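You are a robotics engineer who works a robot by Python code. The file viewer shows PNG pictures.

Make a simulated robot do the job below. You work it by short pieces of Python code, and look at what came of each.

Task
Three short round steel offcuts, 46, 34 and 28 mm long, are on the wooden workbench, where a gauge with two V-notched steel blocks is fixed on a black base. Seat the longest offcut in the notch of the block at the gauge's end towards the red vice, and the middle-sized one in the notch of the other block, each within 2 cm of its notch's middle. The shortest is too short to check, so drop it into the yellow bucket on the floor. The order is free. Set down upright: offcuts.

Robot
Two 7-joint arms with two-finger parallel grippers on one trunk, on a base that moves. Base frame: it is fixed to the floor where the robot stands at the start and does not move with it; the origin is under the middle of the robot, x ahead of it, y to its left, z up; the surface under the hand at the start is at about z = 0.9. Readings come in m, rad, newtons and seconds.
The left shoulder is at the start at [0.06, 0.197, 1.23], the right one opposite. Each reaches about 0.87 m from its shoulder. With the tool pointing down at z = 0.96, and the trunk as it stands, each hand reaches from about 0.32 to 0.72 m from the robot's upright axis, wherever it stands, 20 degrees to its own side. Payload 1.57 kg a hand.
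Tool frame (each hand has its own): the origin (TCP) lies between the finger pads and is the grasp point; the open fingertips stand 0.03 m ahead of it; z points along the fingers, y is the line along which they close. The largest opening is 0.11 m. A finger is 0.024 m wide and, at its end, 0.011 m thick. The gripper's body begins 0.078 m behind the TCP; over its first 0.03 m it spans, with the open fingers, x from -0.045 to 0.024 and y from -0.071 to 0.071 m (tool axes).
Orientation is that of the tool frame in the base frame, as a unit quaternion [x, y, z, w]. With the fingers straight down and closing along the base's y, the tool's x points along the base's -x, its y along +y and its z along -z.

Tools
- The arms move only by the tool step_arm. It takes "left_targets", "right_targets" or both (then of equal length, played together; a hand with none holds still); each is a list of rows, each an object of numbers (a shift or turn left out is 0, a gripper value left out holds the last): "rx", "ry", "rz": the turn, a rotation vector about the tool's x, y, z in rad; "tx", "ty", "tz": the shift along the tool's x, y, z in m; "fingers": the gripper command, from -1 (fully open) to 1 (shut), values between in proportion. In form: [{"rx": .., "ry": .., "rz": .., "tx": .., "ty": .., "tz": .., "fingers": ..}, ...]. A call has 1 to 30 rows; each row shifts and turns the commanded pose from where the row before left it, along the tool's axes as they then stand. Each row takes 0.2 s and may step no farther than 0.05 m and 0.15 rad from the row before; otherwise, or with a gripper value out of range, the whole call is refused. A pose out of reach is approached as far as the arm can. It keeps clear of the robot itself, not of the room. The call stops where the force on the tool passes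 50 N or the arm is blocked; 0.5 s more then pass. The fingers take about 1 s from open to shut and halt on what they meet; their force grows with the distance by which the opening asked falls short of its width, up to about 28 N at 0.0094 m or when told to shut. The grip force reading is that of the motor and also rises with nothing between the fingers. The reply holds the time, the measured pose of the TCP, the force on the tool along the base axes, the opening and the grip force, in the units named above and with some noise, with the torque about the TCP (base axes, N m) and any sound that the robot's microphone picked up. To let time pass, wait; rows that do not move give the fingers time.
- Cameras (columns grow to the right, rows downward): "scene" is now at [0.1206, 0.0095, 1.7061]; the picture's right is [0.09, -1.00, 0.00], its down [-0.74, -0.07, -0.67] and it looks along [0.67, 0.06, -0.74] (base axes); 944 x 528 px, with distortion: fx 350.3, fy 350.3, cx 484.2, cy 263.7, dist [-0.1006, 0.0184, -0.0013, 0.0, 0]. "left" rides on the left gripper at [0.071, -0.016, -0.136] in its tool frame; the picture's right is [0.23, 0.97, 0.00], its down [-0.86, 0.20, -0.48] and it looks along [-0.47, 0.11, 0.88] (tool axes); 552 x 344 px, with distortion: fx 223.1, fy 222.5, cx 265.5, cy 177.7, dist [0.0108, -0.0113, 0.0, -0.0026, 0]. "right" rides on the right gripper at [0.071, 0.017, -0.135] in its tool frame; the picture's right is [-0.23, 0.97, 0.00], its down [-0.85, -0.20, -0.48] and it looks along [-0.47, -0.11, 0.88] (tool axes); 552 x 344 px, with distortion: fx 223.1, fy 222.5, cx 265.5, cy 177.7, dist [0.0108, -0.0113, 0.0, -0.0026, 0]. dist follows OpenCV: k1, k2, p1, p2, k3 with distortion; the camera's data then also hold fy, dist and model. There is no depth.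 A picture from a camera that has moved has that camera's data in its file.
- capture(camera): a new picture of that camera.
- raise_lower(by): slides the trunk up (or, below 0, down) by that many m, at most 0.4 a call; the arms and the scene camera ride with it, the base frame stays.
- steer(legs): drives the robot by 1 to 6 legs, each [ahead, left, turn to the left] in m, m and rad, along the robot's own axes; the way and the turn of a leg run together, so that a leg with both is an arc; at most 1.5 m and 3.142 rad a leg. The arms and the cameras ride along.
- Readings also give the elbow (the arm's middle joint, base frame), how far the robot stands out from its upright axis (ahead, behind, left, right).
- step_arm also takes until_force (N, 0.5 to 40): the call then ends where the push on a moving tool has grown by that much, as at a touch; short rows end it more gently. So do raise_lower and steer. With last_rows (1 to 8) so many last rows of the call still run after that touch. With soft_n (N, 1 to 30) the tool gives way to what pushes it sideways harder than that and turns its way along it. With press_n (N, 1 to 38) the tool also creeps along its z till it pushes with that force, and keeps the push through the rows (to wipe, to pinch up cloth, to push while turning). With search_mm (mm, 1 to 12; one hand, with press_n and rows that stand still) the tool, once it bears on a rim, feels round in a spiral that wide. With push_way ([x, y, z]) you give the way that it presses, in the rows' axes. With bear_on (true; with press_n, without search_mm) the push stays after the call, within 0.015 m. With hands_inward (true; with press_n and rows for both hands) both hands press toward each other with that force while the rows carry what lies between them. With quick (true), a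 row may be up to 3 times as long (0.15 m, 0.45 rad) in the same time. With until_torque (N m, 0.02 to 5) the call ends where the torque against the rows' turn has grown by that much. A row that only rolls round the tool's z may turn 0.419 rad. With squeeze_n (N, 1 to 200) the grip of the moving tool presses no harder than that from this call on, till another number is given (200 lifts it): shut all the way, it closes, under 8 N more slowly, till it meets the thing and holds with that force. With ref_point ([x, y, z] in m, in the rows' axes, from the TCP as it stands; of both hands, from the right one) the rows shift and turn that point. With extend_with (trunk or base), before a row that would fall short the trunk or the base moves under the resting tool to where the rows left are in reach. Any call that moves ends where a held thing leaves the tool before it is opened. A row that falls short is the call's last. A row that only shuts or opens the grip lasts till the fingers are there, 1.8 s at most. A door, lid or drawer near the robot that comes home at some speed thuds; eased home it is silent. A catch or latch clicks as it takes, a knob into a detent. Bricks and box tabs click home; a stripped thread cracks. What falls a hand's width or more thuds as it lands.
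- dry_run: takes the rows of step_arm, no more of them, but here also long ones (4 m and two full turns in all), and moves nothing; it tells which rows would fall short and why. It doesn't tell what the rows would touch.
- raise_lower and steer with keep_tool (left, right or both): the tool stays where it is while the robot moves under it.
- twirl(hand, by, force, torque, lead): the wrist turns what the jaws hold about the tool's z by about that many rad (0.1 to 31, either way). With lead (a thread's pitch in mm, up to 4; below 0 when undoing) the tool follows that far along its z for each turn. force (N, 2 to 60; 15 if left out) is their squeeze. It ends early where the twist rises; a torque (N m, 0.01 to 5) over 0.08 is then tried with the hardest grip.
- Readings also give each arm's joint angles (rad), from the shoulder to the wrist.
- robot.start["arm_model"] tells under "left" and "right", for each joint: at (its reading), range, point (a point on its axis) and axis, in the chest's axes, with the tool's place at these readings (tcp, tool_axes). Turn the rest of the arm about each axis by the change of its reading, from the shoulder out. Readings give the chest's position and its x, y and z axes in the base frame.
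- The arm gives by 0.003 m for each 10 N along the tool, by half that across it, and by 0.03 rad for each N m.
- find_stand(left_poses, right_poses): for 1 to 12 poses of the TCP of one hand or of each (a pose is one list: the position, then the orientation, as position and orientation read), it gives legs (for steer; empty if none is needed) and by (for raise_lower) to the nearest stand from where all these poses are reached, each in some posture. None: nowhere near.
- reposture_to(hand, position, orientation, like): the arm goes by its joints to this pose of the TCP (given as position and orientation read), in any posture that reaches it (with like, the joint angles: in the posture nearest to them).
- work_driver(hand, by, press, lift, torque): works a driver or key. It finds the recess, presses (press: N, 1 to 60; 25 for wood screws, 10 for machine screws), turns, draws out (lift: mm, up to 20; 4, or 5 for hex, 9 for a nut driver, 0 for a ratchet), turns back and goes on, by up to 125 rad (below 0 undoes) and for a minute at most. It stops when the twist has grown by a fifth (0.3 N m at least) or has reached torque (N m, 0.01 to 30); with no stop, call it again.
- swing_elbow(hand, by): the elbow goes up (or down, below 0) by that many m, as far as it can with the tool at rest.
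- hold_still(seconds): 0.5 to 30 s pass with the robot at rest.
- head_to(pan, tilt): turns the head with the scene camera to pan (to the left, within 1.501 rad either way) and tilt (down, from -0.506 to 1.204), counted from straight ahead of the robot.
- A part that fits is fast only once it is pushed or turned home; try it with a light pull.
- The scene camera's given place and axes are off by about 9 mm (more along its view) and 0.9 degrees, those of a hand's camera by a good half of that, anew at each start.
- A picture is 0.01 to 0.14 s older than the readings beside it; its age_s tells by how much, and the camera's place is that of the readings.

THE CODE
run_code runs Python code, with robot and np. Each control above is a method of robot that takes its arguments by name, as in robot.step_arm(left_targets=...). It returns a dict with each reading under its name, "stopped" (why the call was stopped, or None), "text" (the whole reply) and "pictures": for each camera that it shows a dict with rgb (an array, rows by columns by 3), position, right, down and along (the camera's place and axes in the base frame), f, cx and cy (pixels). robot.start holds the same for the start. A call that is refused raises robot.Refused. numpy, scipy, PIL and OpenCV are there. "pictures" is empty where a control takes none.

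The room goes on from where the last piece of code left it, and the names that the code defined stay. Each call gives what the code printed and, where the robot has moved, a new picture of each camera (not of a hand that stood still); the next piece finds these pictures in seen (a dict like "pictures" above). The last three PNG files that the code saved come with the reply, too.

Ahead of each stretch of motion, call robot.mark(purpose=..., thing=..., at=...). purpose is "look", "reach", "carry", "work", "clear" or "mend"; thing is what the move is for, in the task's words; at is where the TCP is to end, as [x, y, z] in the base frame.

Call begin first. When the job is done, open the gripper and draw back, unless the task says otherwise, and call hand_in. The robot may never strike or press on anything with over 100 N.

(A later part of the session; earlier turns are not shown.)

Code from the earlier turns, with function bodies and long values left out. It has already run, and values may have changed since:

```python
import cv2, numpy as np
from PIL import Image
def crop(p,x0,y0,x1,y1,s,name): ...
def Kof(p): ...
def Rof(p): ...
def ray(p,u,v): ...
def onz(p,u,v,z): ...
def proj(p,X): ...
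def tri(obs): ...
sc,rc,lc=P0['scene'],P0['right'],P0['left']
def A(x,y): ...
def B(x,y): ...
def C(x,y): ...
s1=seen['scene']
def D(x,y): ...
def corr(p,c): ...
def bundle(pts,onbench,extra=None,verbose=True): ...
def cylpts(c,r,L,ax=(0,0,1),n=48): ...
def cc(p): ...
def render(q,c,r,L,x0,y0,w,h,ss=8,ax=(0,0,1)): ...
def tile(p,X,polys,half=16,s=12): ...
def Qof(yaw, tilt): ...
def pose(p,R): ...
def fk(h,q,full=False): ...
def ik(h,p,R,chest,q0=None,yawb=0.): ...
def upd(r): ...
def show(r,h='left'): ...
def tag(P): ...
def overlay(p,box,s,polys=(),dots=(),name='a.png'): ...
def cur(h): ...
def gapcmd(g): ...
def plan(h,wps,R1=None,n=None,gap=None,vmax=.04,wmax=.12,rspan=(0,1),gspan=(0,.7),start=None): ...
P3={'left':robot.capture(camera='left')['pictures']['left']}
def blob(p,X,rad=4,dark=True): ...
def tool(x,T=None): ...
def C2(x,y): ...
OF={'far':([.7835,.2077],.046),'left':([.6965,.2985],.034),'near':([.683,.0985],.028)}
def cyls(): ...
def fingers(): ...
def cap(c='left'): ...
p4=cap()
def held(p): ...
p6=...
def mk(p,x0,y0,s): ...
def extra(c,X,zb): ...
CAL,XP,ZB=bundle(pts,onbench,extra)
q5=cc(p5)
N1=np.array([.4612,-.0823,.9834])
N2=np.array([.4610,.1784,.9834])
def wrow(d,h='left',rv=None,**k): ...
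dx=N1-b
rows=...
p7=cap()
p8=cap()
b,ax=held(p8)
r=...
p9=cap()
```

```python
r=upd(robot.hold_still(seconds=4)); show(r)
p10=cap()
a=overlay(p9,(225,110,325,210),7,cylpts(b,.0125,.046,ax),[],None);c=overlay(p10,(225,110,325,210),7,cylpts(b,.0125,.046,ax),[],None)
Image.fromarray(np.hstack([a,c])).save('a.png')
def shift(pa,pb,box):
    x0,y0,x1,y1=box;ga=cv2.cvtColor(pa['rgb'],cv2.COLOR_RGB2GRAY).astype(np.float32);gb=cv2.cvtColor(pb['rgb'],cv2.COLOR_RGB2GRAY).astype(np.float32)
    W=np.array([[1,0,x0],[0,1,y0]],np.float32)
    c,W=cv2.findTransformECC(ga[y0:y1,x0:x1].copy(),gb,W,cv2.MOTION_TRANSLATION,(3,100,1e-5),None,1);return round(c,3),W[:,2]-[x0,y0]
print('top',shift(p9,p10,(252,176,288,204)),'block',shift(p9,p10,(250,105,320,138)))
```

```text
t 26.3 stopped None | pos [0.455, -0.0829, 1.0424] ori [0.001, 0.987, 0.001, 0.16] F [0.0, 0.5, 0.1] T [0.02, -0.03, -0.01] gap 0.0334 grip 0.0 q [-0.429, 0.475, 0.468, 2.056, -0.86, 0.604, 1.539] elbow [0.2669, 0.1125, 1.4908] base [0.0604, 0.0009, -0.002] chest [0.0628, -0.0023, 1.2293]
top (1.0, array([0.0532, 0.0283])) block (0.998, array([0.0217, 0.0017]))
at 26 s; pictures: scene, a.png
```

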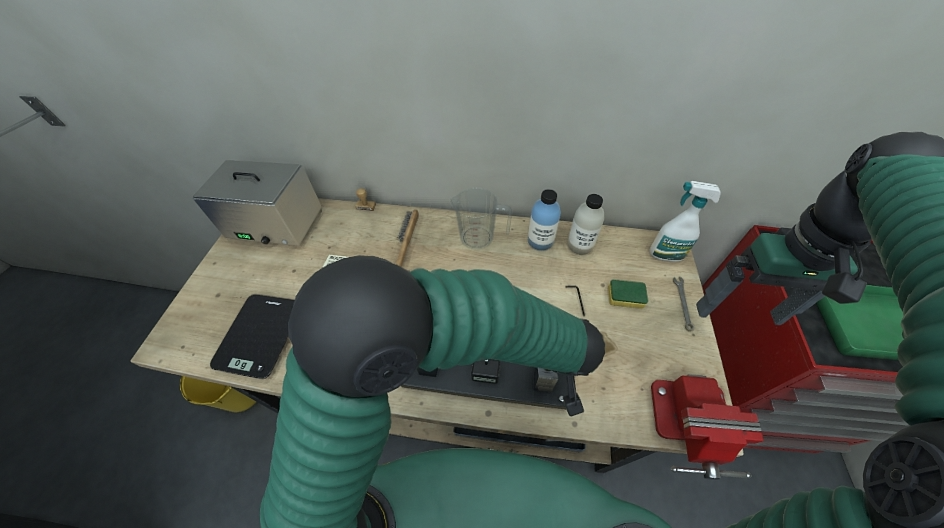

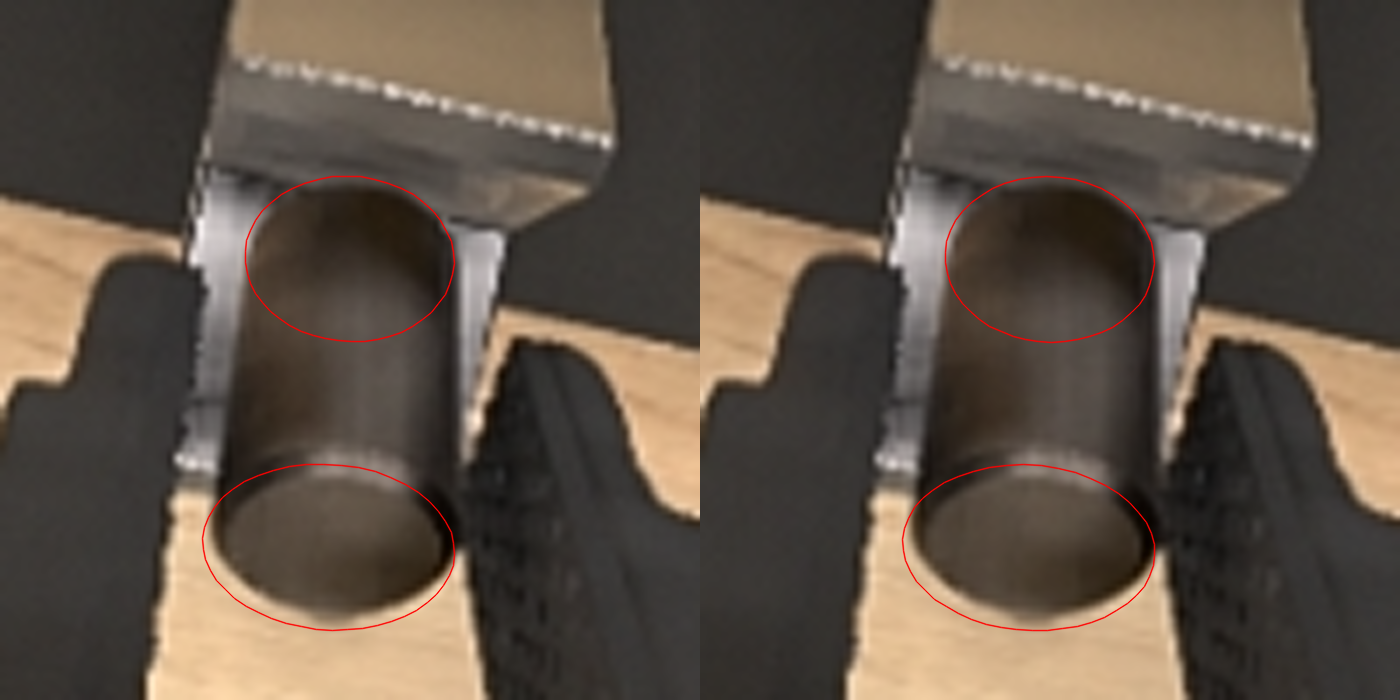

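```python
OF['left']=([.6968,.2985],.034)
def cyl2(xy,L,zb=None):
    zb=ZB if zb is None else zb
    return list(cylpts([*xy,zb+.0015],.0125,L-.003))+[cylpts([*xy,zb],.011,L)[1]]
a=overlay(p4,(420,30,552,130),6,cyl2(*OF['left']),[],None)
c=overlay(P3['left'],(365,30,464,105),8,cyl2(*OF['left']),[],None)
Image.fromarray(np.hstack([a,c])).save('a.png')
hole=tri([(cc(p4),517,91),(cc(P3['left']),428,79)]);print('handle hole',hole)
print('handle end',tri([(cc(p4),538,84),(cc(P3['left']),440,75),(cc(sc),*A(138,480)[1:]),(cc(s1),*D(468,122)[1:])]))
OF['near']=([.683,.099],.028)
overlay(p6,(320,190,365,240),14,cyl2(*OF['near']),[],'b.png');
```

```text
handle hole (array([0.6955, 0.3204, 0.9262]), [0.0008, 0.0008])
handle end (array([0.6903, 0.3321, 0.9193]), [0.0018, 0.0024, 0.0016, 0.0012])
at 26 s; pictures: a.png, b.png
```

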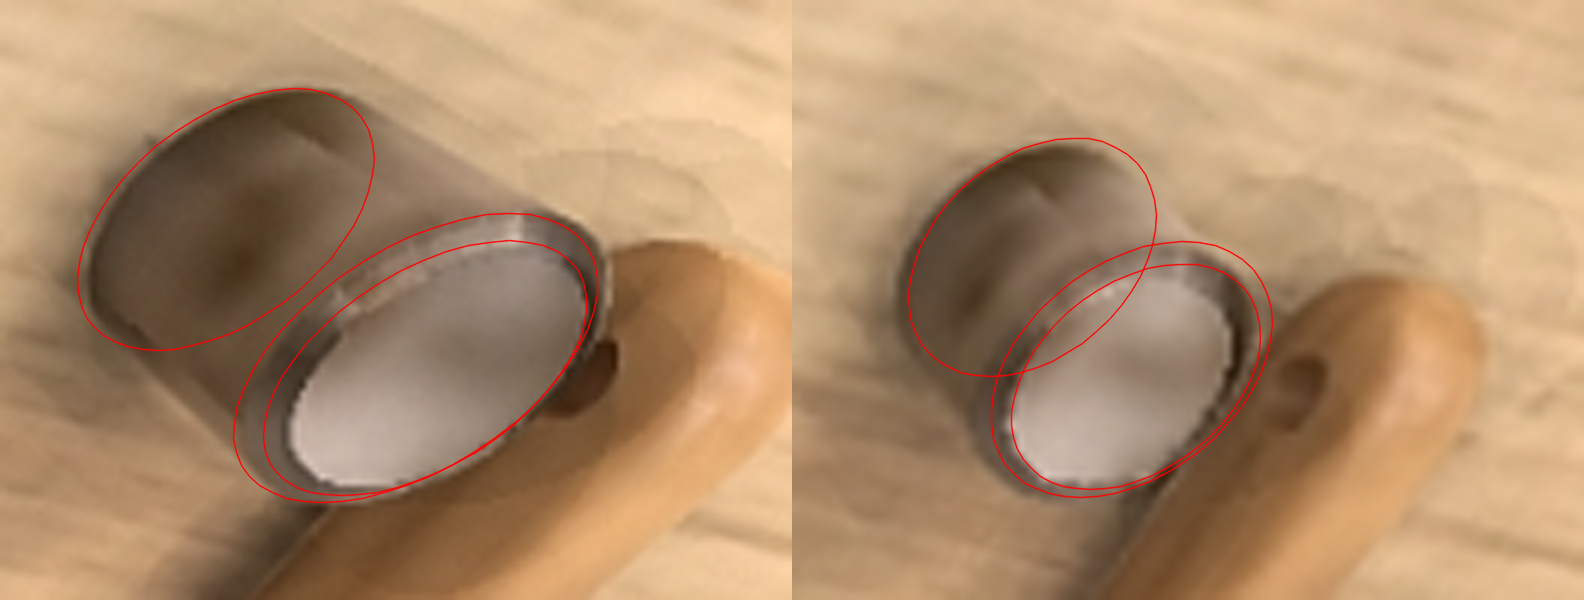

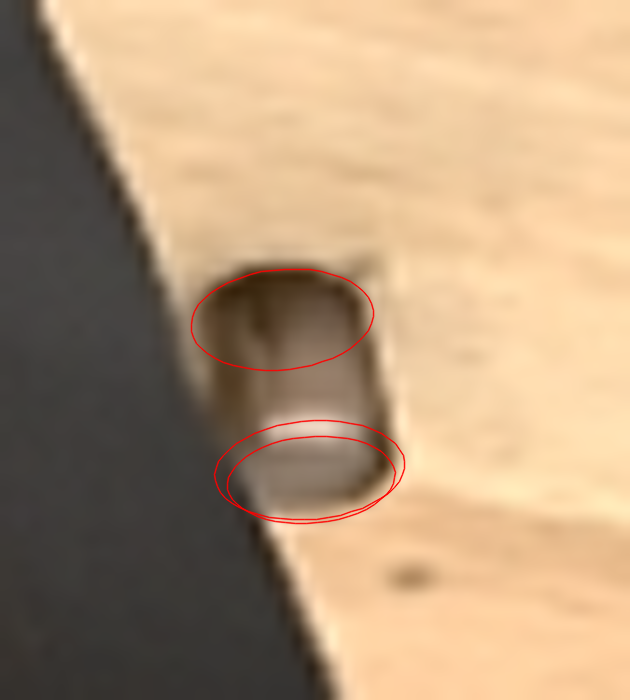

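```python
R2=Qof(np.pi/2,0)
p0,R0=cur('left')
up=p0+np.array([-.004,0,.062])
rowsA=[{'fingers':gapcmd(.044)}]+[wrow(d,fingers=gapcmd(g)) for d,g in (([0,0,.006],.052),([0,0,.014],.056),([-.002,0,.02],.056),([-.002,0,.022],.056))]
G2=np.array([.6968,.2985,ZB+.043])
rowsB=plan('left',[[.48,-.04,1.135],[.60,.16,1.115],[.685,.285,1.06],G2+[0,0,.062]],R2,vmax=.04,wmax=.125,rspan=(.05,.95),start=(up,R0))
d=robot.dry_run(left_targets=rowsA+rowsB+[{'tz':.062}])['text'];print(len(rowsB),d)
if 'every row is in reach' in d:
    robot.mark(purpose="clear",thing="longest offcut",at=list(map(float,up)))
    r=upd(robot.step_arm(left_targets=rowsA)); show(r)
    p11=cap()
    rowsB=plan('left',[[.48,-.04,1.135],[.60,.16,1.115],[.685,.285,1.06],G2+[0,0,.062]],R2,vmax=.04,wmax=.125,rspan=(.05,.95))
    robot.mark(purpose="reach",thing="middle-sized offcut",at=list(map(float,G2)))
    r=upd(robot.step_arm(left_targets=rowsB)); show(r)
    p12=cap()
    overlay(p11,(220,20,340,200),5,cylpts(b,.0125,.046,ax),[],'b.png')
    overlay(p12,(190,60,370,220),6,cyl2(*OF['left'])+fingers(),[],'a.png')
```

```text
20 every row is in reach
t 28.7 stopped None | pos [0.4517, -0.0811, 1.1019] ori [0.001, 0.987, 0.002, 0.159] F [0.0, 0.1, 0.7] T [-0.01, 0.0, 0.0] gap 0.056 grip 0.0 q [-0.342, 0.339, 0.567, 2.019, -0.663, 0.731, 1.342] elbow [0.2388, 0.1356, 1.5094] base [0.0604, 0.0009, -0.002] chest [0.0627, -0.0022, 1.2293]
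t 33.8 stopped None | pos [0.6973, 0.2961, 1.0061] ori [-0.705, 0.71, -0.002, -0.001] F [-0.7, -0.3, 0.8] T [0.0, -0.03, -0.02] gap 0.056 grip 0.1 q [0.244, 1.054, 0.152, 0.967, -0.14, 1.126, 1.457] elbow [0.4013, 0.2614, 1.3518] base [0.0604, 0.0009, -0.002] chest [0.0637, 0.0, 1.2293]
at 34 s; pictures: scene, left, b.png, a.png
```

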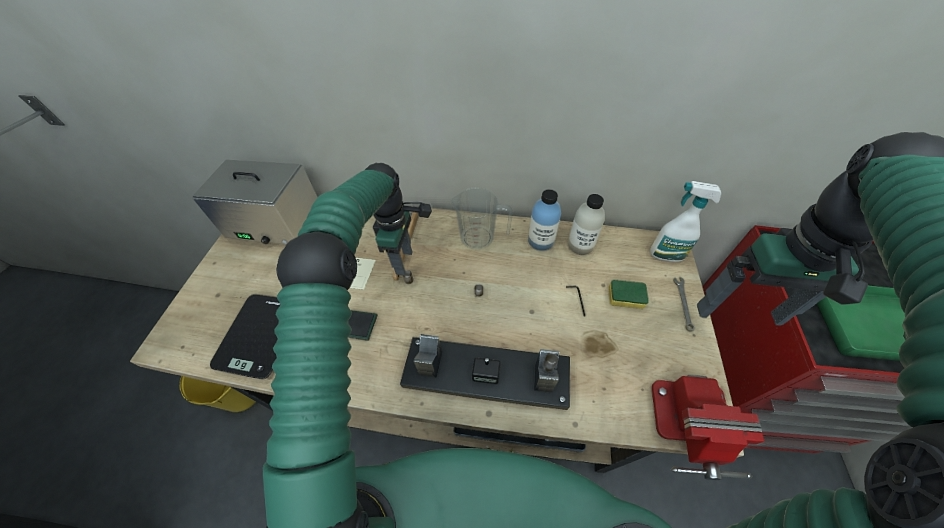

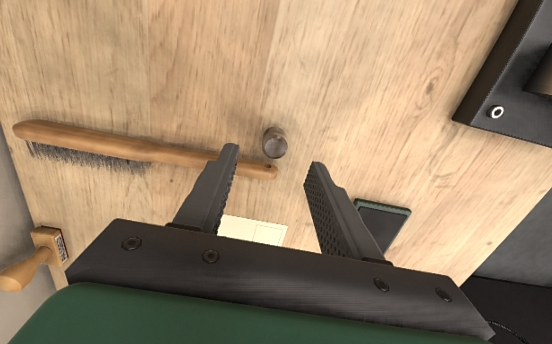

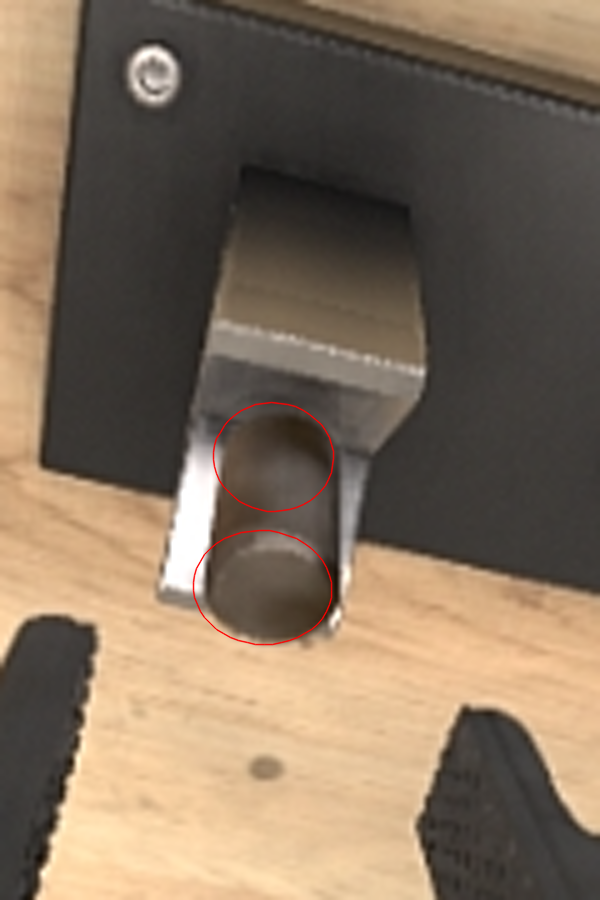

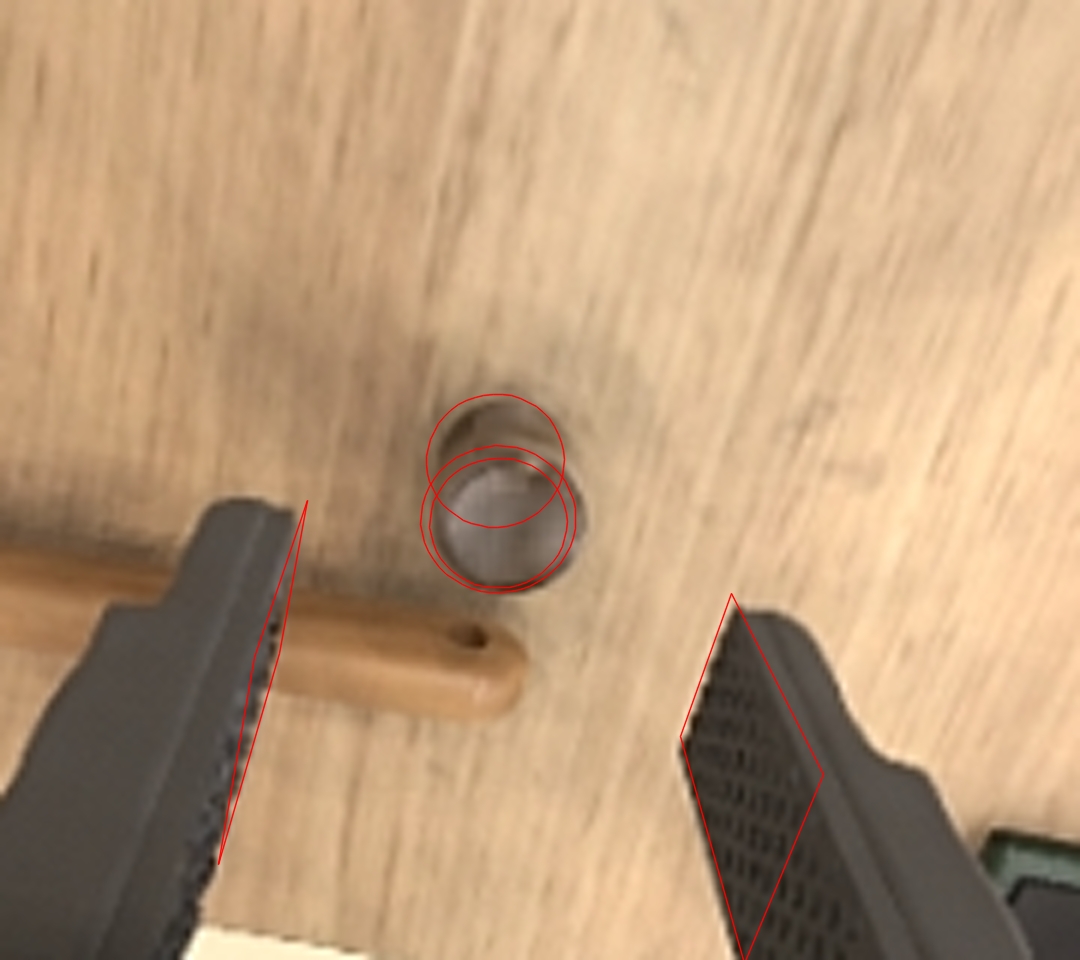

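```python
OF['left']=([.6951,.2988],.034)
G2=np.array([.6949,.2985,ZB+.0425])
robot.mark(purpose="reach",thing="middle-sized offcut",at=list(map(float,G2)))
r=upd(robot.step_arm(left_targets=plan('left',[G2],R2,gap=.042,vmax=.02,gspan=(.3,1)))); show(r)
p13=cap();overlay(p13,(200,100,360,240),7,cyl2(*OF['left'])+fingers(),[],'a.png');
```

```text
t 35.3 stopped None | pos [0.6949, 0.2992, 0.9436] ori [0.711, -0.703, 0.002, 0.002] F [-0.8, -0.3, -0.9] T [0.04, 0.0, 0.01] gap 0.0416 grip 0.1 q [0.253, 1.168, 0.164, 0.965, -0.173, 1.019, 1.484] elbow [0.4126, 0.2631, 1.3215] base [0.0604, 0.0009, -0.002] chest [0.0638, 0.0004, 1.2306]
at 35 s; pictures: scene, left, a.png
```

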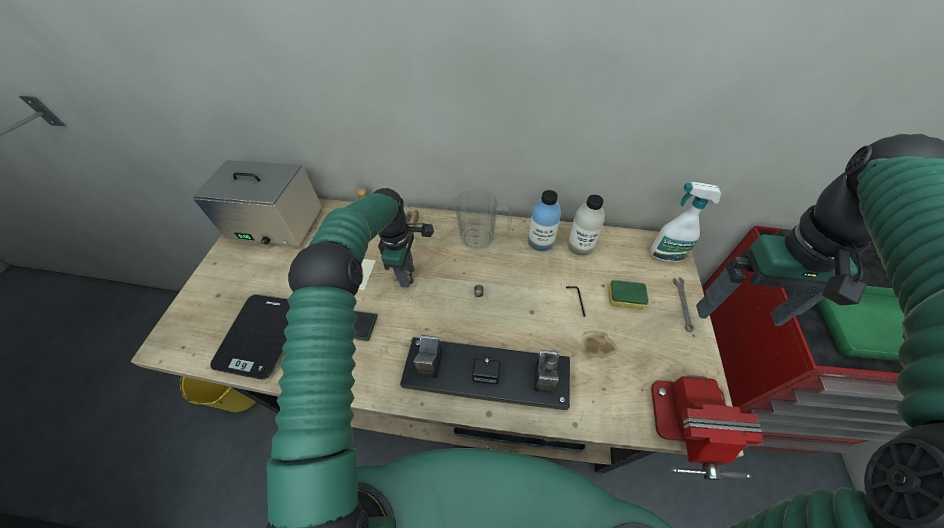

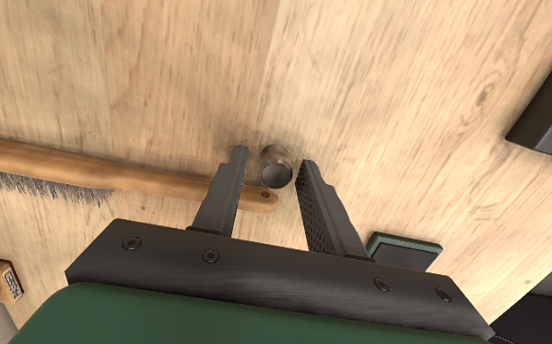

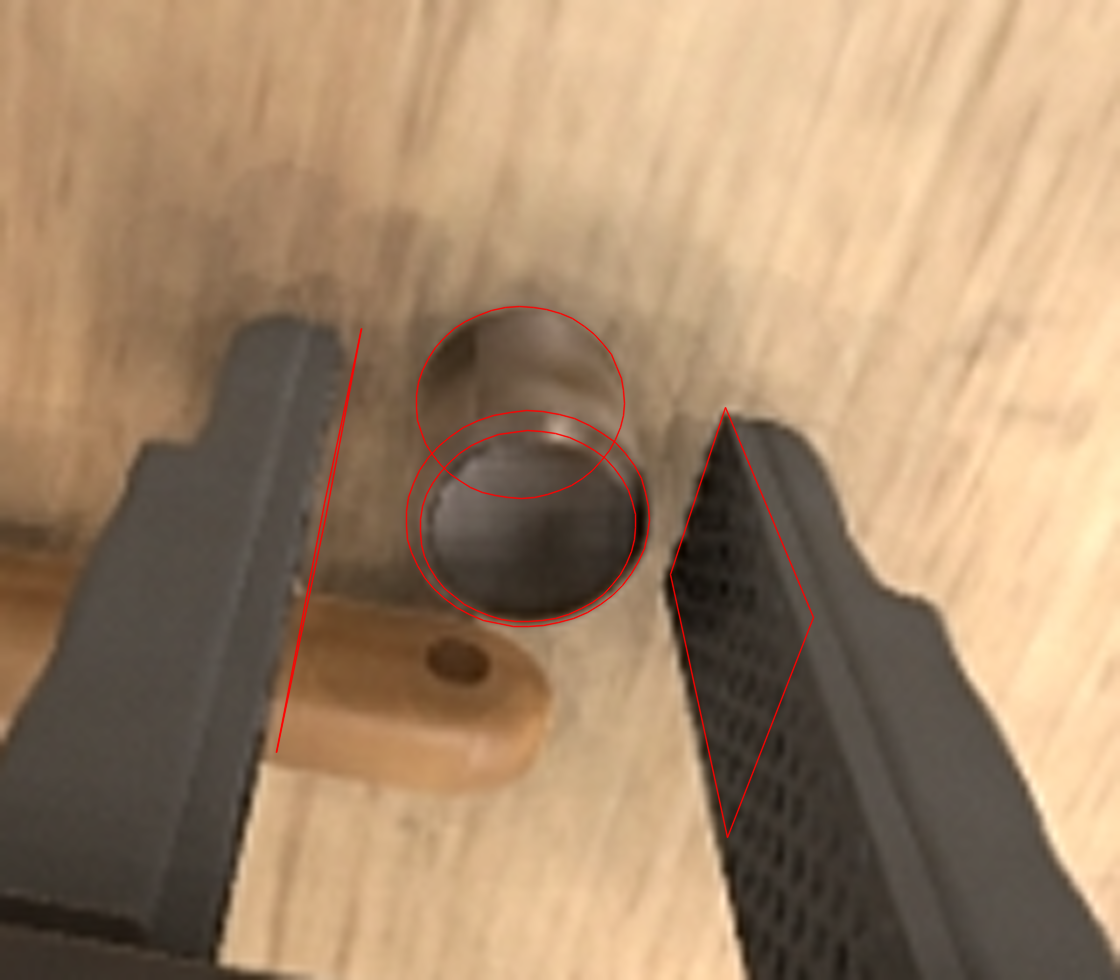

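```python
r=upd(robot.step_arm(left_targets=[wrow([-.0007,0,0],fingers=gapcmd(.027)),{'fingers':1.0}])); show(r)
p14=cap();T14=cur('left');overlay(p14,(200,100,360,240),7,cyl2([.6949,.299],.034)+fingers(),[],'a.png');
```

```text
t 36.3 stopped None | pos [0.6939, 0.2995, 0.9439] ori [0.711, -0.704, 0.001, -0.002] F [0.9, 1.5, 1.1] T [0.04, 0.02, -0.01] gap 0.0237 grip 27.6 q [0.251, 1.157, 0.161, 0.986, -0.175, 1.005, 1.487] elbow [0.4118, 0.2645, 1.322] base [0.0604, 0.0009, -0.002] chest [0.0639, 0.0004, 1.2305]
at 36 s; pictures: scene, left, a.png
```

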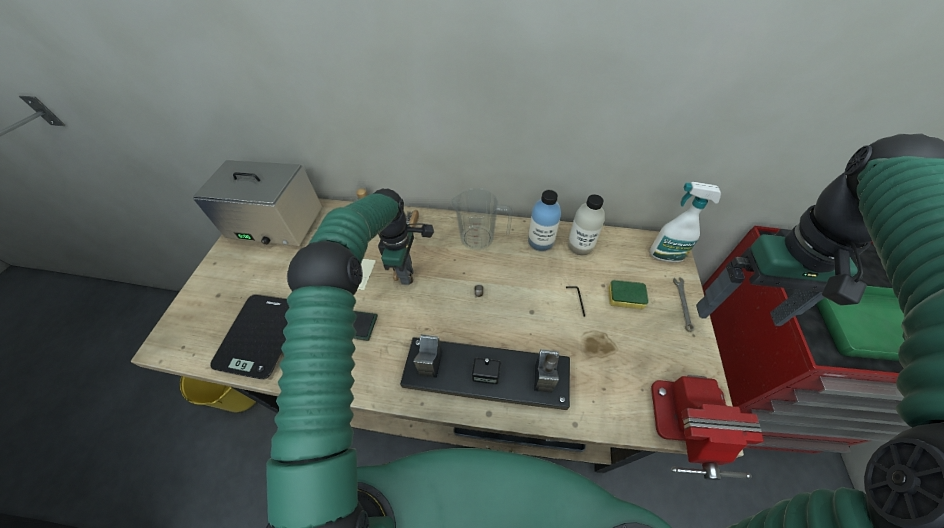

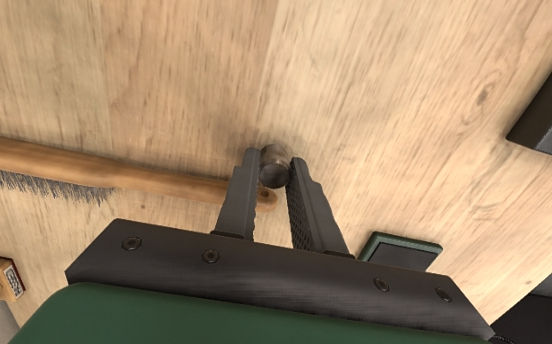

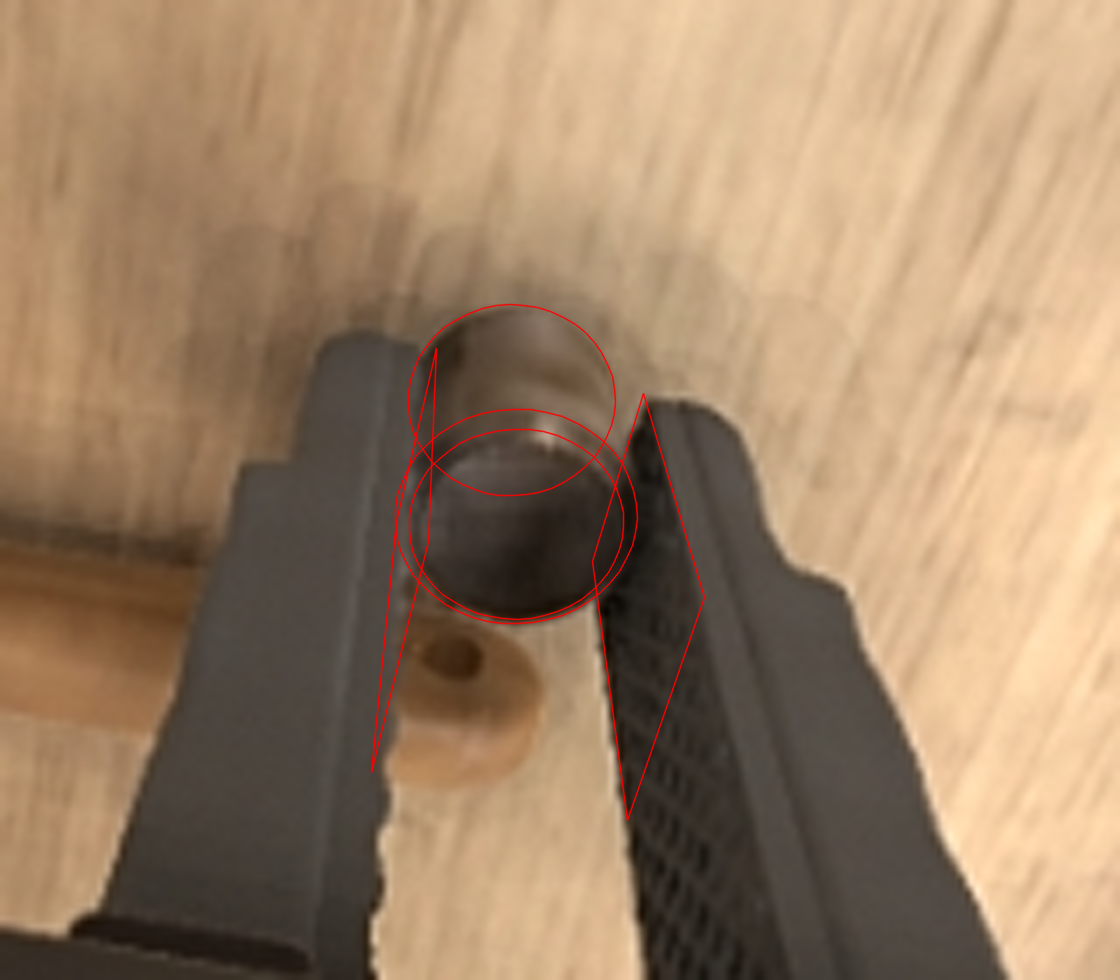

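```python
q14=cc(p14)
HB=Rof(q14).T@(np.array([.6946,.2995,ZB])-q14['position']); HA=Rof(q14).T@np.array([0,0,1.])
R3=Qof(0,0)
seat2=np.array([N2[0],N2[1],N2[2]+.0114+.0428])
rows=plan('left',[[.692,.295,1.0],[.62,.255,1.085],[.50,.195,1.092],seat2+[0,0,.03]],R3,vmax=.036,wmax=.125,rspan=(.15,.95))
d=robot.dry_run(left_targets=rows+[{'tz':.03}])['text'];print(len(rows),d)
if 'every row is in reach' in d:
    robot.mark(purpose="carry",thing="middle-sized offcut",at=list(map(float,seat2)))
    r=upd(robot.step_arm(left_targets=rows+[{},{}])); show(r);print(r['left_mean force'])
    p15=cap();b2,ax2=held(p15);print(b2,ax2,b2-N2)
    overlay(p15,(200,70,360,220),7,cylpts(b2,.0125,.034,ax2),[XP[k] for k in XP if k.startswith('Lb')],'a.png');
```

```text
22 every row is in reach
t 41.4 stopped None | pos [0.4619, 0.178, 1.0679] ori [0.001, 1.0, 0.001, -0.003] F [0.5, 0.3, -2.0] T [-0.01, 0.01, -0.02] gap 0.0237 grip 28.0 q [0.485, 0.293, 0.6, 2.18, -0.248, 0.737, 0.281] elbow [0.2341, 0.2352, 1.5188] base [0.0604, 0.0009, -0.002] chest [0.0628, -0.0011, 1.2295]
[0.05, -0.22, -1.19]
[0.4632 0.1784 1.0242] [ 0.0032 -0.0049  1.    ] [0.0022 0.     0.0408]
at 41 s; pictures: scene, left, a.png
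```

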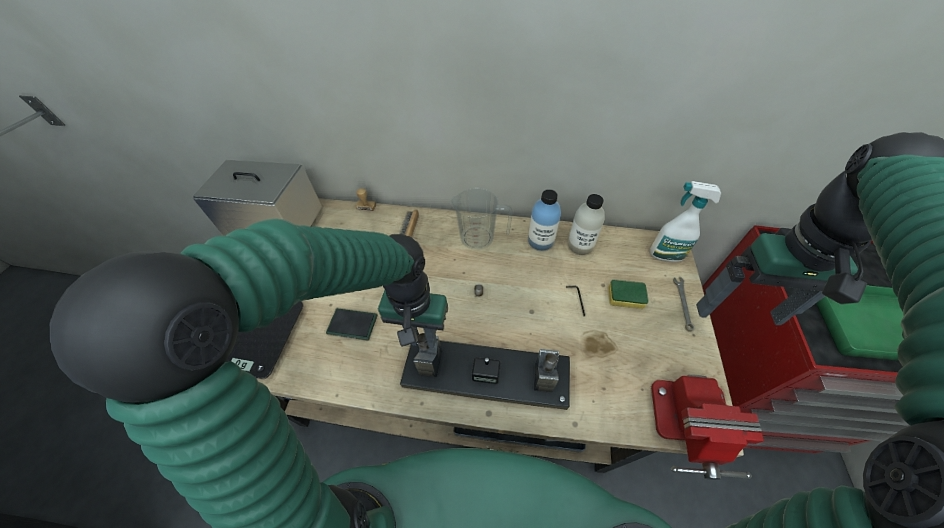

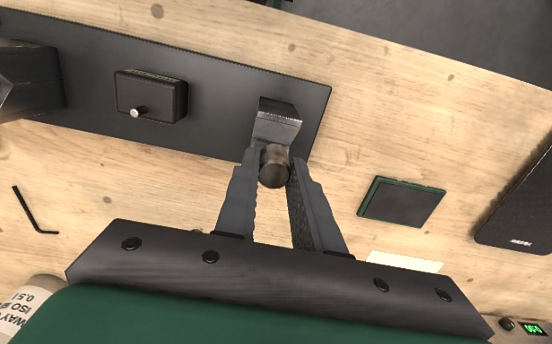

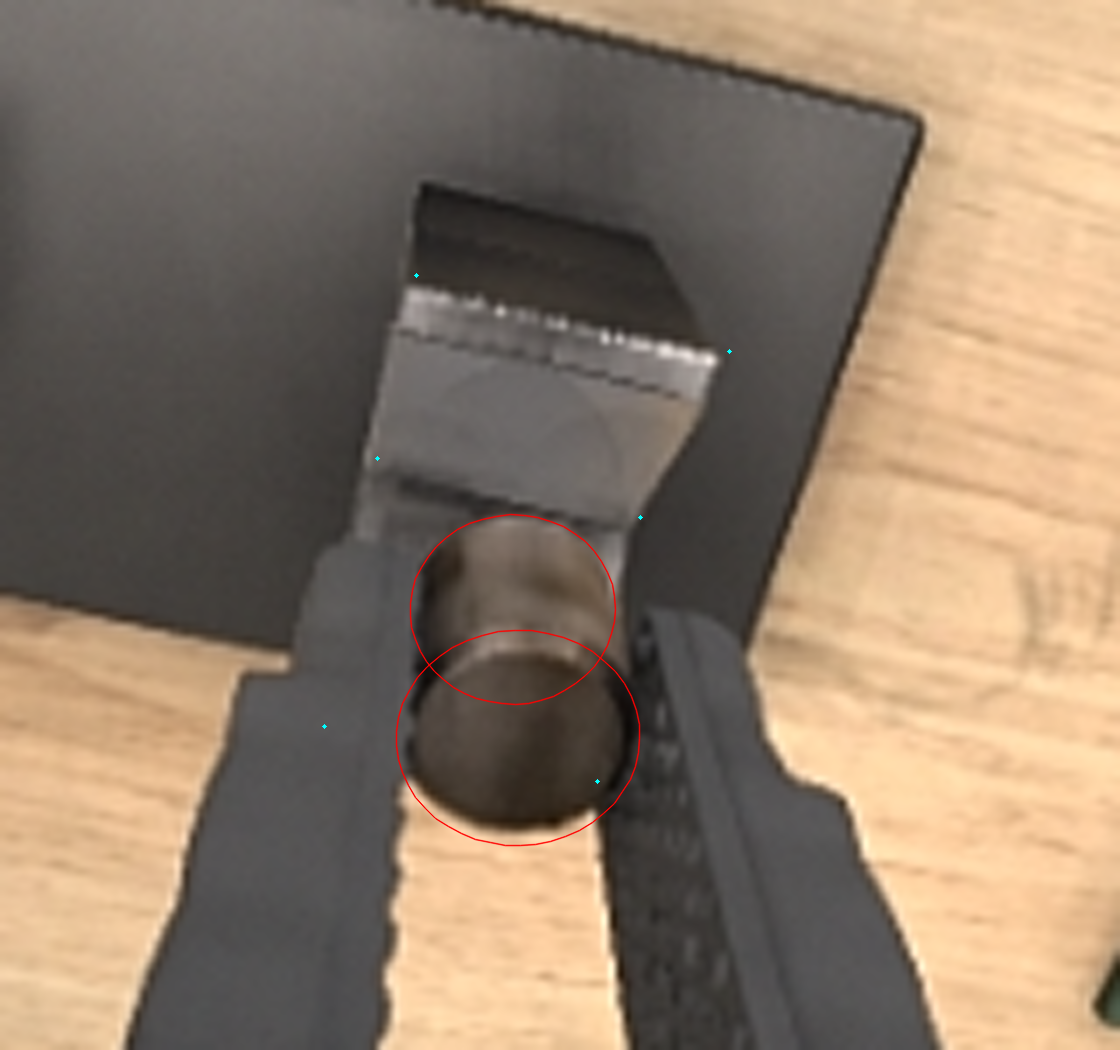

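```python
H=mk(p15,200,70,7);q15=cc(p15)
def at(o,z): return onz(q15,o[1],o[2],z)
e=[at(H(405,284),1.0088),at(H(720,358),1.0088),at(H(394,327),1.0088),at(H(705,403),1.0088),at(H(366,468),.9834),at(H(629,526),.9834)]
print(np.array(e))
Vx=np.mean([(e[0][0]+e[1][0])/2+.0316,(e[2][0]+e[3][0])/2+.0262,(e[4][0]+e[5][0])/2]);Vy=np.mean([a[1] for a in e]);print(Vx,Vy)
rv=np.cross(ax2,[0,0,1.]);dxy=np.array([Vx,Vy,0])-[b2[0],b2[1],0]-np.cross(rv,[0,0,-.043]);print(rv,dxy)
rows=[wrow([dxy[0],dxy[1],-.006],rv=rv),wrow([0,0,-.007]),wrow([0,0,-.006]),wrow([0,0,-.004])]+[wrow([0,0,-.002])]*2+[wrow([0,0,-.001])]*8
robot.mark(purpose="carry",thing="middle-sized offcut",at=list(map(float,seat2)))
r=upd(robot.step_arm(left_targets=rows,until_force=3.0)); show(r)
p16=cap();b2,ax2=held(p16);print(b2,ax2,b2-[Vx,Vy,N2[2]])
overlay(p16,(200,70,360,220),7,cylpts(b2,.0125,.034,ax2),[XP[k]+[Vx-N2[0],Vy-N2[1],0] for k in XP if k.startswith('Lb')],'a.png');
```

```text
[[0.431  0.1578 1.0088]
 [0.4311 0.1971 1.0088]
 [0.4363 0.1575 1.0088]
 [0.4368 0.197  1.0088]
 [0.4627 0.1577 0.9834]
 [0.4627 0.1967 0.9834]]
0.46268263689589 0.17729992364145053
[-0.0049 -0.0032  0.    ] [-0.0006 -0.0009  0.    ]
t 44.1 stopped stopped in row 11 (left hand): the force on the tool changed by as much as was asked; the commanded pose now lies on the row's line, as far along as the tool got | pos [0.4603, 0.177, 1.039] ori [0.0, 1.0, -0.003, 0.002] F [-0.6, -0.6, -1.6] T [0.0, 0.01, -0.01] gap 0.0237 grip 28.3 q [0.447, 0.358, 0.559, 2.211, -0.309, 0.641, 0.332] elbow [0.2511, 0.2401, 1.5114] base [0.0604, 0.0009, -0.002] chest [0.0628, -0.001, 1.2294]
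[0.4629 0.1791 0.9966] [-0.003  -0.0013  1.    ] [0.0002 0.0018 0.0132]
at 44 s; pictures: scene, left, a.png
```

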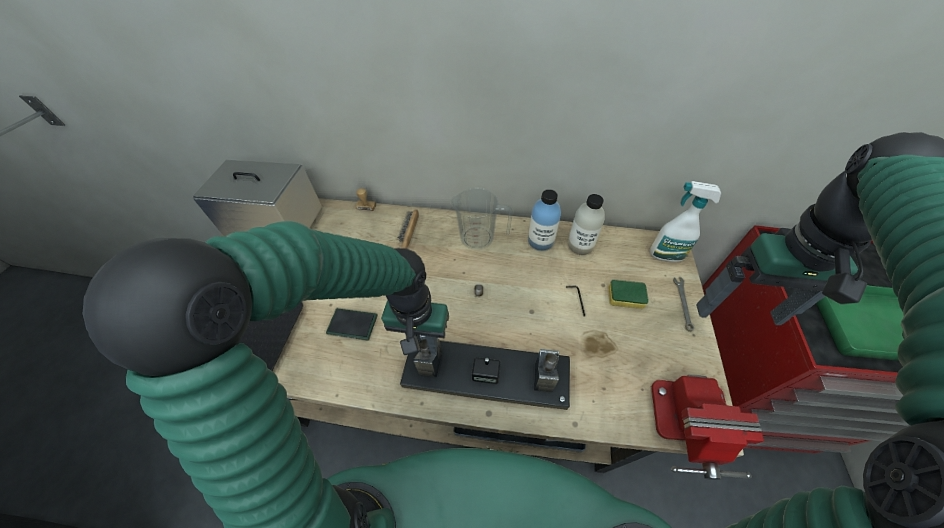

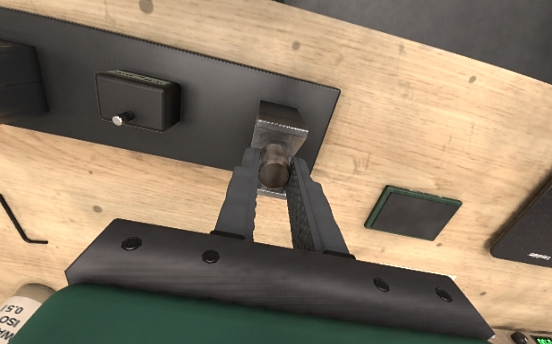

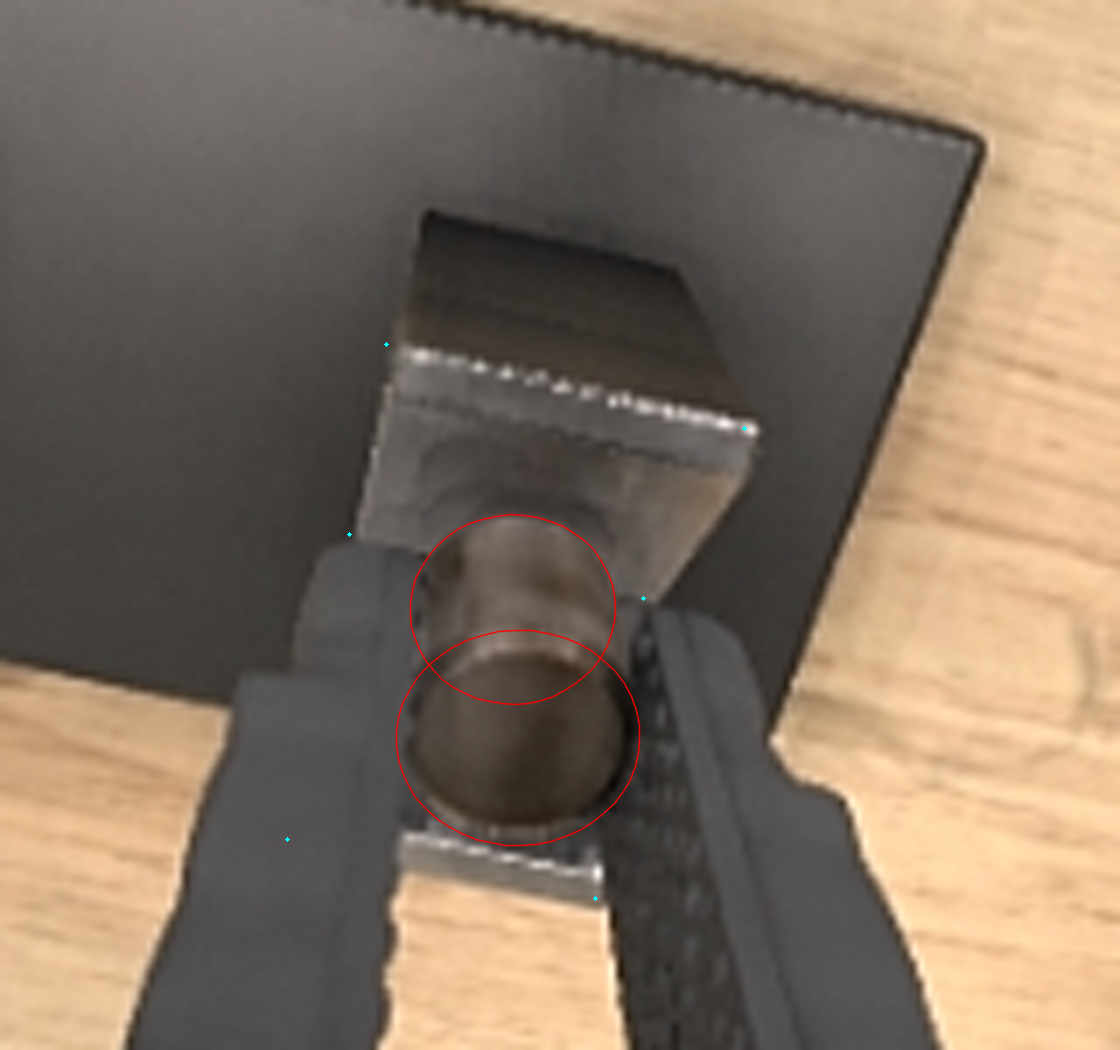

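```python
r=upd(robot.step_arm(left_targets=[wrow([0,0,-.0013]),wrow([0,0,-.0012]),{},{},{}])); show(r);print(r['left_mean force'])
p17=cap();b2,ax2=held(p17);print(b2,ax2,b2-[Vx,Vy,N2[2]])
overlay(p17,(200,70,360,220),7,cylpts(b2,.0125,.034,ax2),[XP[k]+[Vx-N2[0],Vy-N2[1],0] for k in XP if k.startswith('Lb')],'a.png');
print('top',shift(p16,p17,(258,160,290,188)),'block',shift(p16,p17,(250,110,315,138)))
```

```text
t 45.2 stopped None | pos [0.4603, 0.1765, 1.0387] ori [0.001, 1.0, -0.003, 0.003] F [2.3, -0.5, 3.5] T [-0.03, -0.06, -0.03] gap 0.0237 grip 28.5 q [0.445, 0.358, 0.559, 2.215, -0.311, 0.634, 0.333] elbow [0.2527, 0.2371, 1.5123] base [0.0604, 0.0009, -0.002] chest [0.0628, -0.0014, 1.2295]
[2.37, -0.27, 3.63]
[0.4626 0.1781 0.9959] [-0.0088  0.0023  1.    ] [-0.      0.0008  0.0125]
top (0.992, array([-0.0341, -0.0019])) block (0.967, array([ 0.6622, -0.0003]))
at 45 s; pictures: scene, a.png
```

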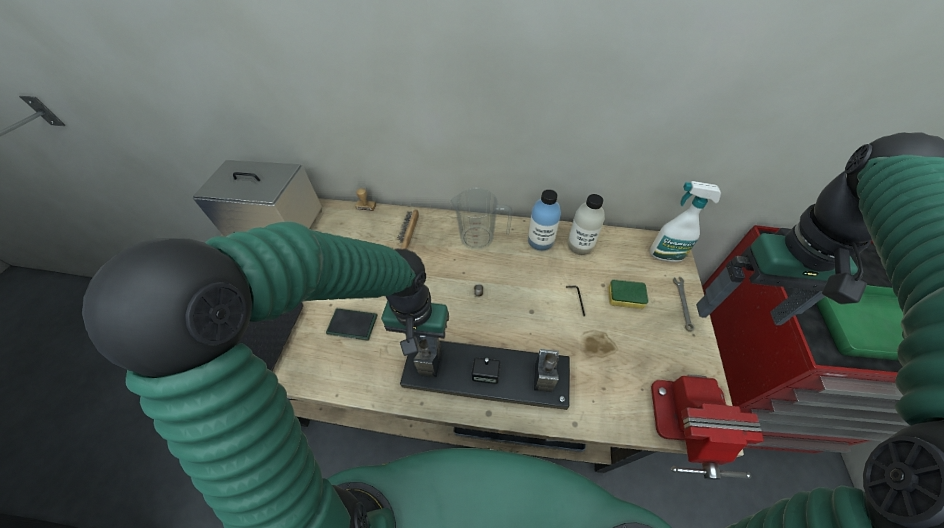

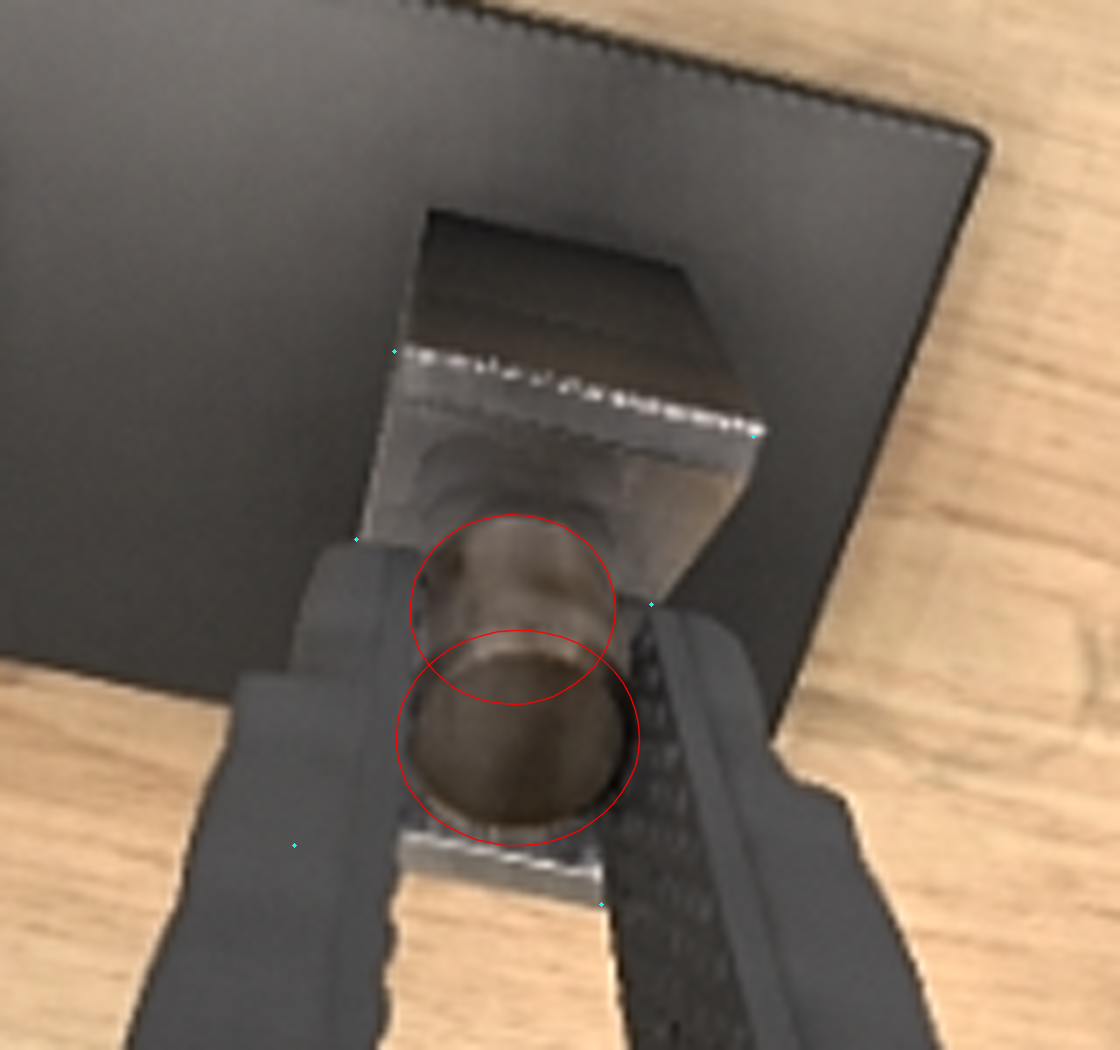

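```python
r=upd(robot.step_arm(left_targets=[wrow([.0011,0,0]),{},{},{},{}])); show(r);print(r['left_mean force'])
p18=cap();b2,ax2=held(p18);print(b2,ax2,b2-[Vx,Vy,N2[2]])
print('top',shift(p17,p18,(258,160,290,188)),'block',shift(p17,p18,(250,110,315,138)))
```

```text
t 46.3 stopped None | pos [0.4619, 0.1777, 1.0401] ori [0.001, 1.0, -0.001, 0.002] F [-0.5, 1.2, 4.0] T [0.05, -0.02, 0.0] gap 0.0237 grip 27.7 q [0.44, 0.361, 0.555, 2.21, -0.312, 0.639, 0.337] elbow [0.2519, 0.239, 1.5079] base [0.0604, 0.0009, -0.002] chest [0.0623, -0.0011, 1.2295]
[0.79, 1.19, 3.64]
[0.4616 0.1775 0.9951] [-0.0033 -0.0003  1.    ] [-0.0011  0.0002  0.0117]
top (0.989, array([ 0.0204, -0.0072])) block (0.971, array([ 0.1428, -0.0491]))
at 46 s; pictures: scene
```

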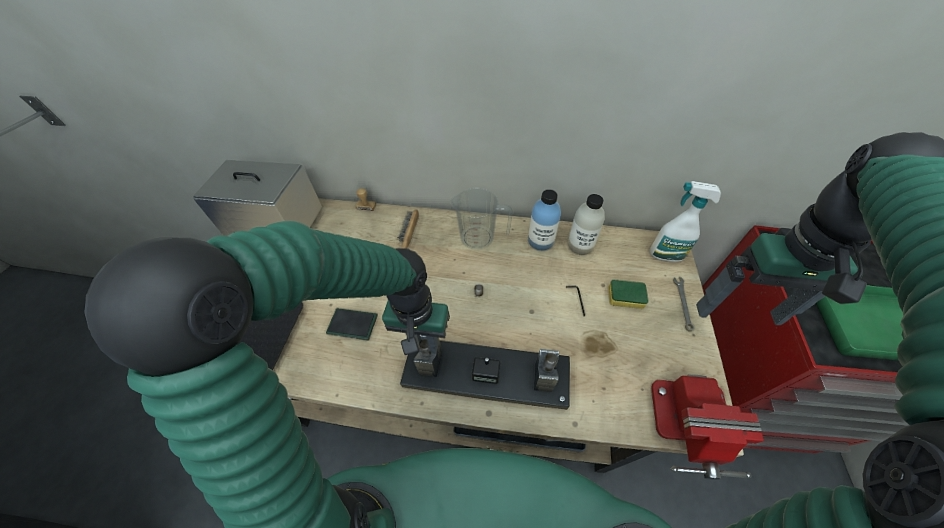

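```python
robot.mark(purpose="clear",thing="middle-sized offcut",at=list(map(float,cur('left')[0])))
r=upd(robot.step_arm(left_targets=[wrow([0,.0002,.0008],fingers=gapcmd(.020)),{'fingers':gapcmd(.027)},{'fingers':gapcmd(.033)},{},{}])); show(r);print(r['left_mean force'])
p19=cap()
overlay(p19,(200,70,360,220),7,cylpts(b2,.0125,.034,ax2),[],'a.png');
print('top',shift(p18,p19,(260,163,288,186)),'block',shift(p18,p19,(250,110,315,138)))
s19=cap('scene');overlay(s19,(525,335,575,395),14,cylpts([.4612,-.0826,.9955],.0125,.046),[],'b.png');
```

```text
t 48.8 stopped None | pos [0.4619, 0.1768, 1.0364] ori [0.0, 1.0, -0.002, 0.0] F [0.7, 0.7, -0.7] T [-0.01, 0.01, -0.01] gap 0.0331 grip 0.0 q [0.44, 0.37, 0.552, 2.206, -0.316, 0.639, 0.335] elbow [0.2563, 0.2416, 1.5112] base [0.0604, 0.0009, -0.002] chest [0.0626, -0.0012, 1.2295]
[0.02, 0.11, 0.0]
top (0.908, array([-0.799 , -0.0763])) block (0.916, array([ 0.0876, -0.2467]))
at 49 s; pictures: scene, left, a.png, b.png
```

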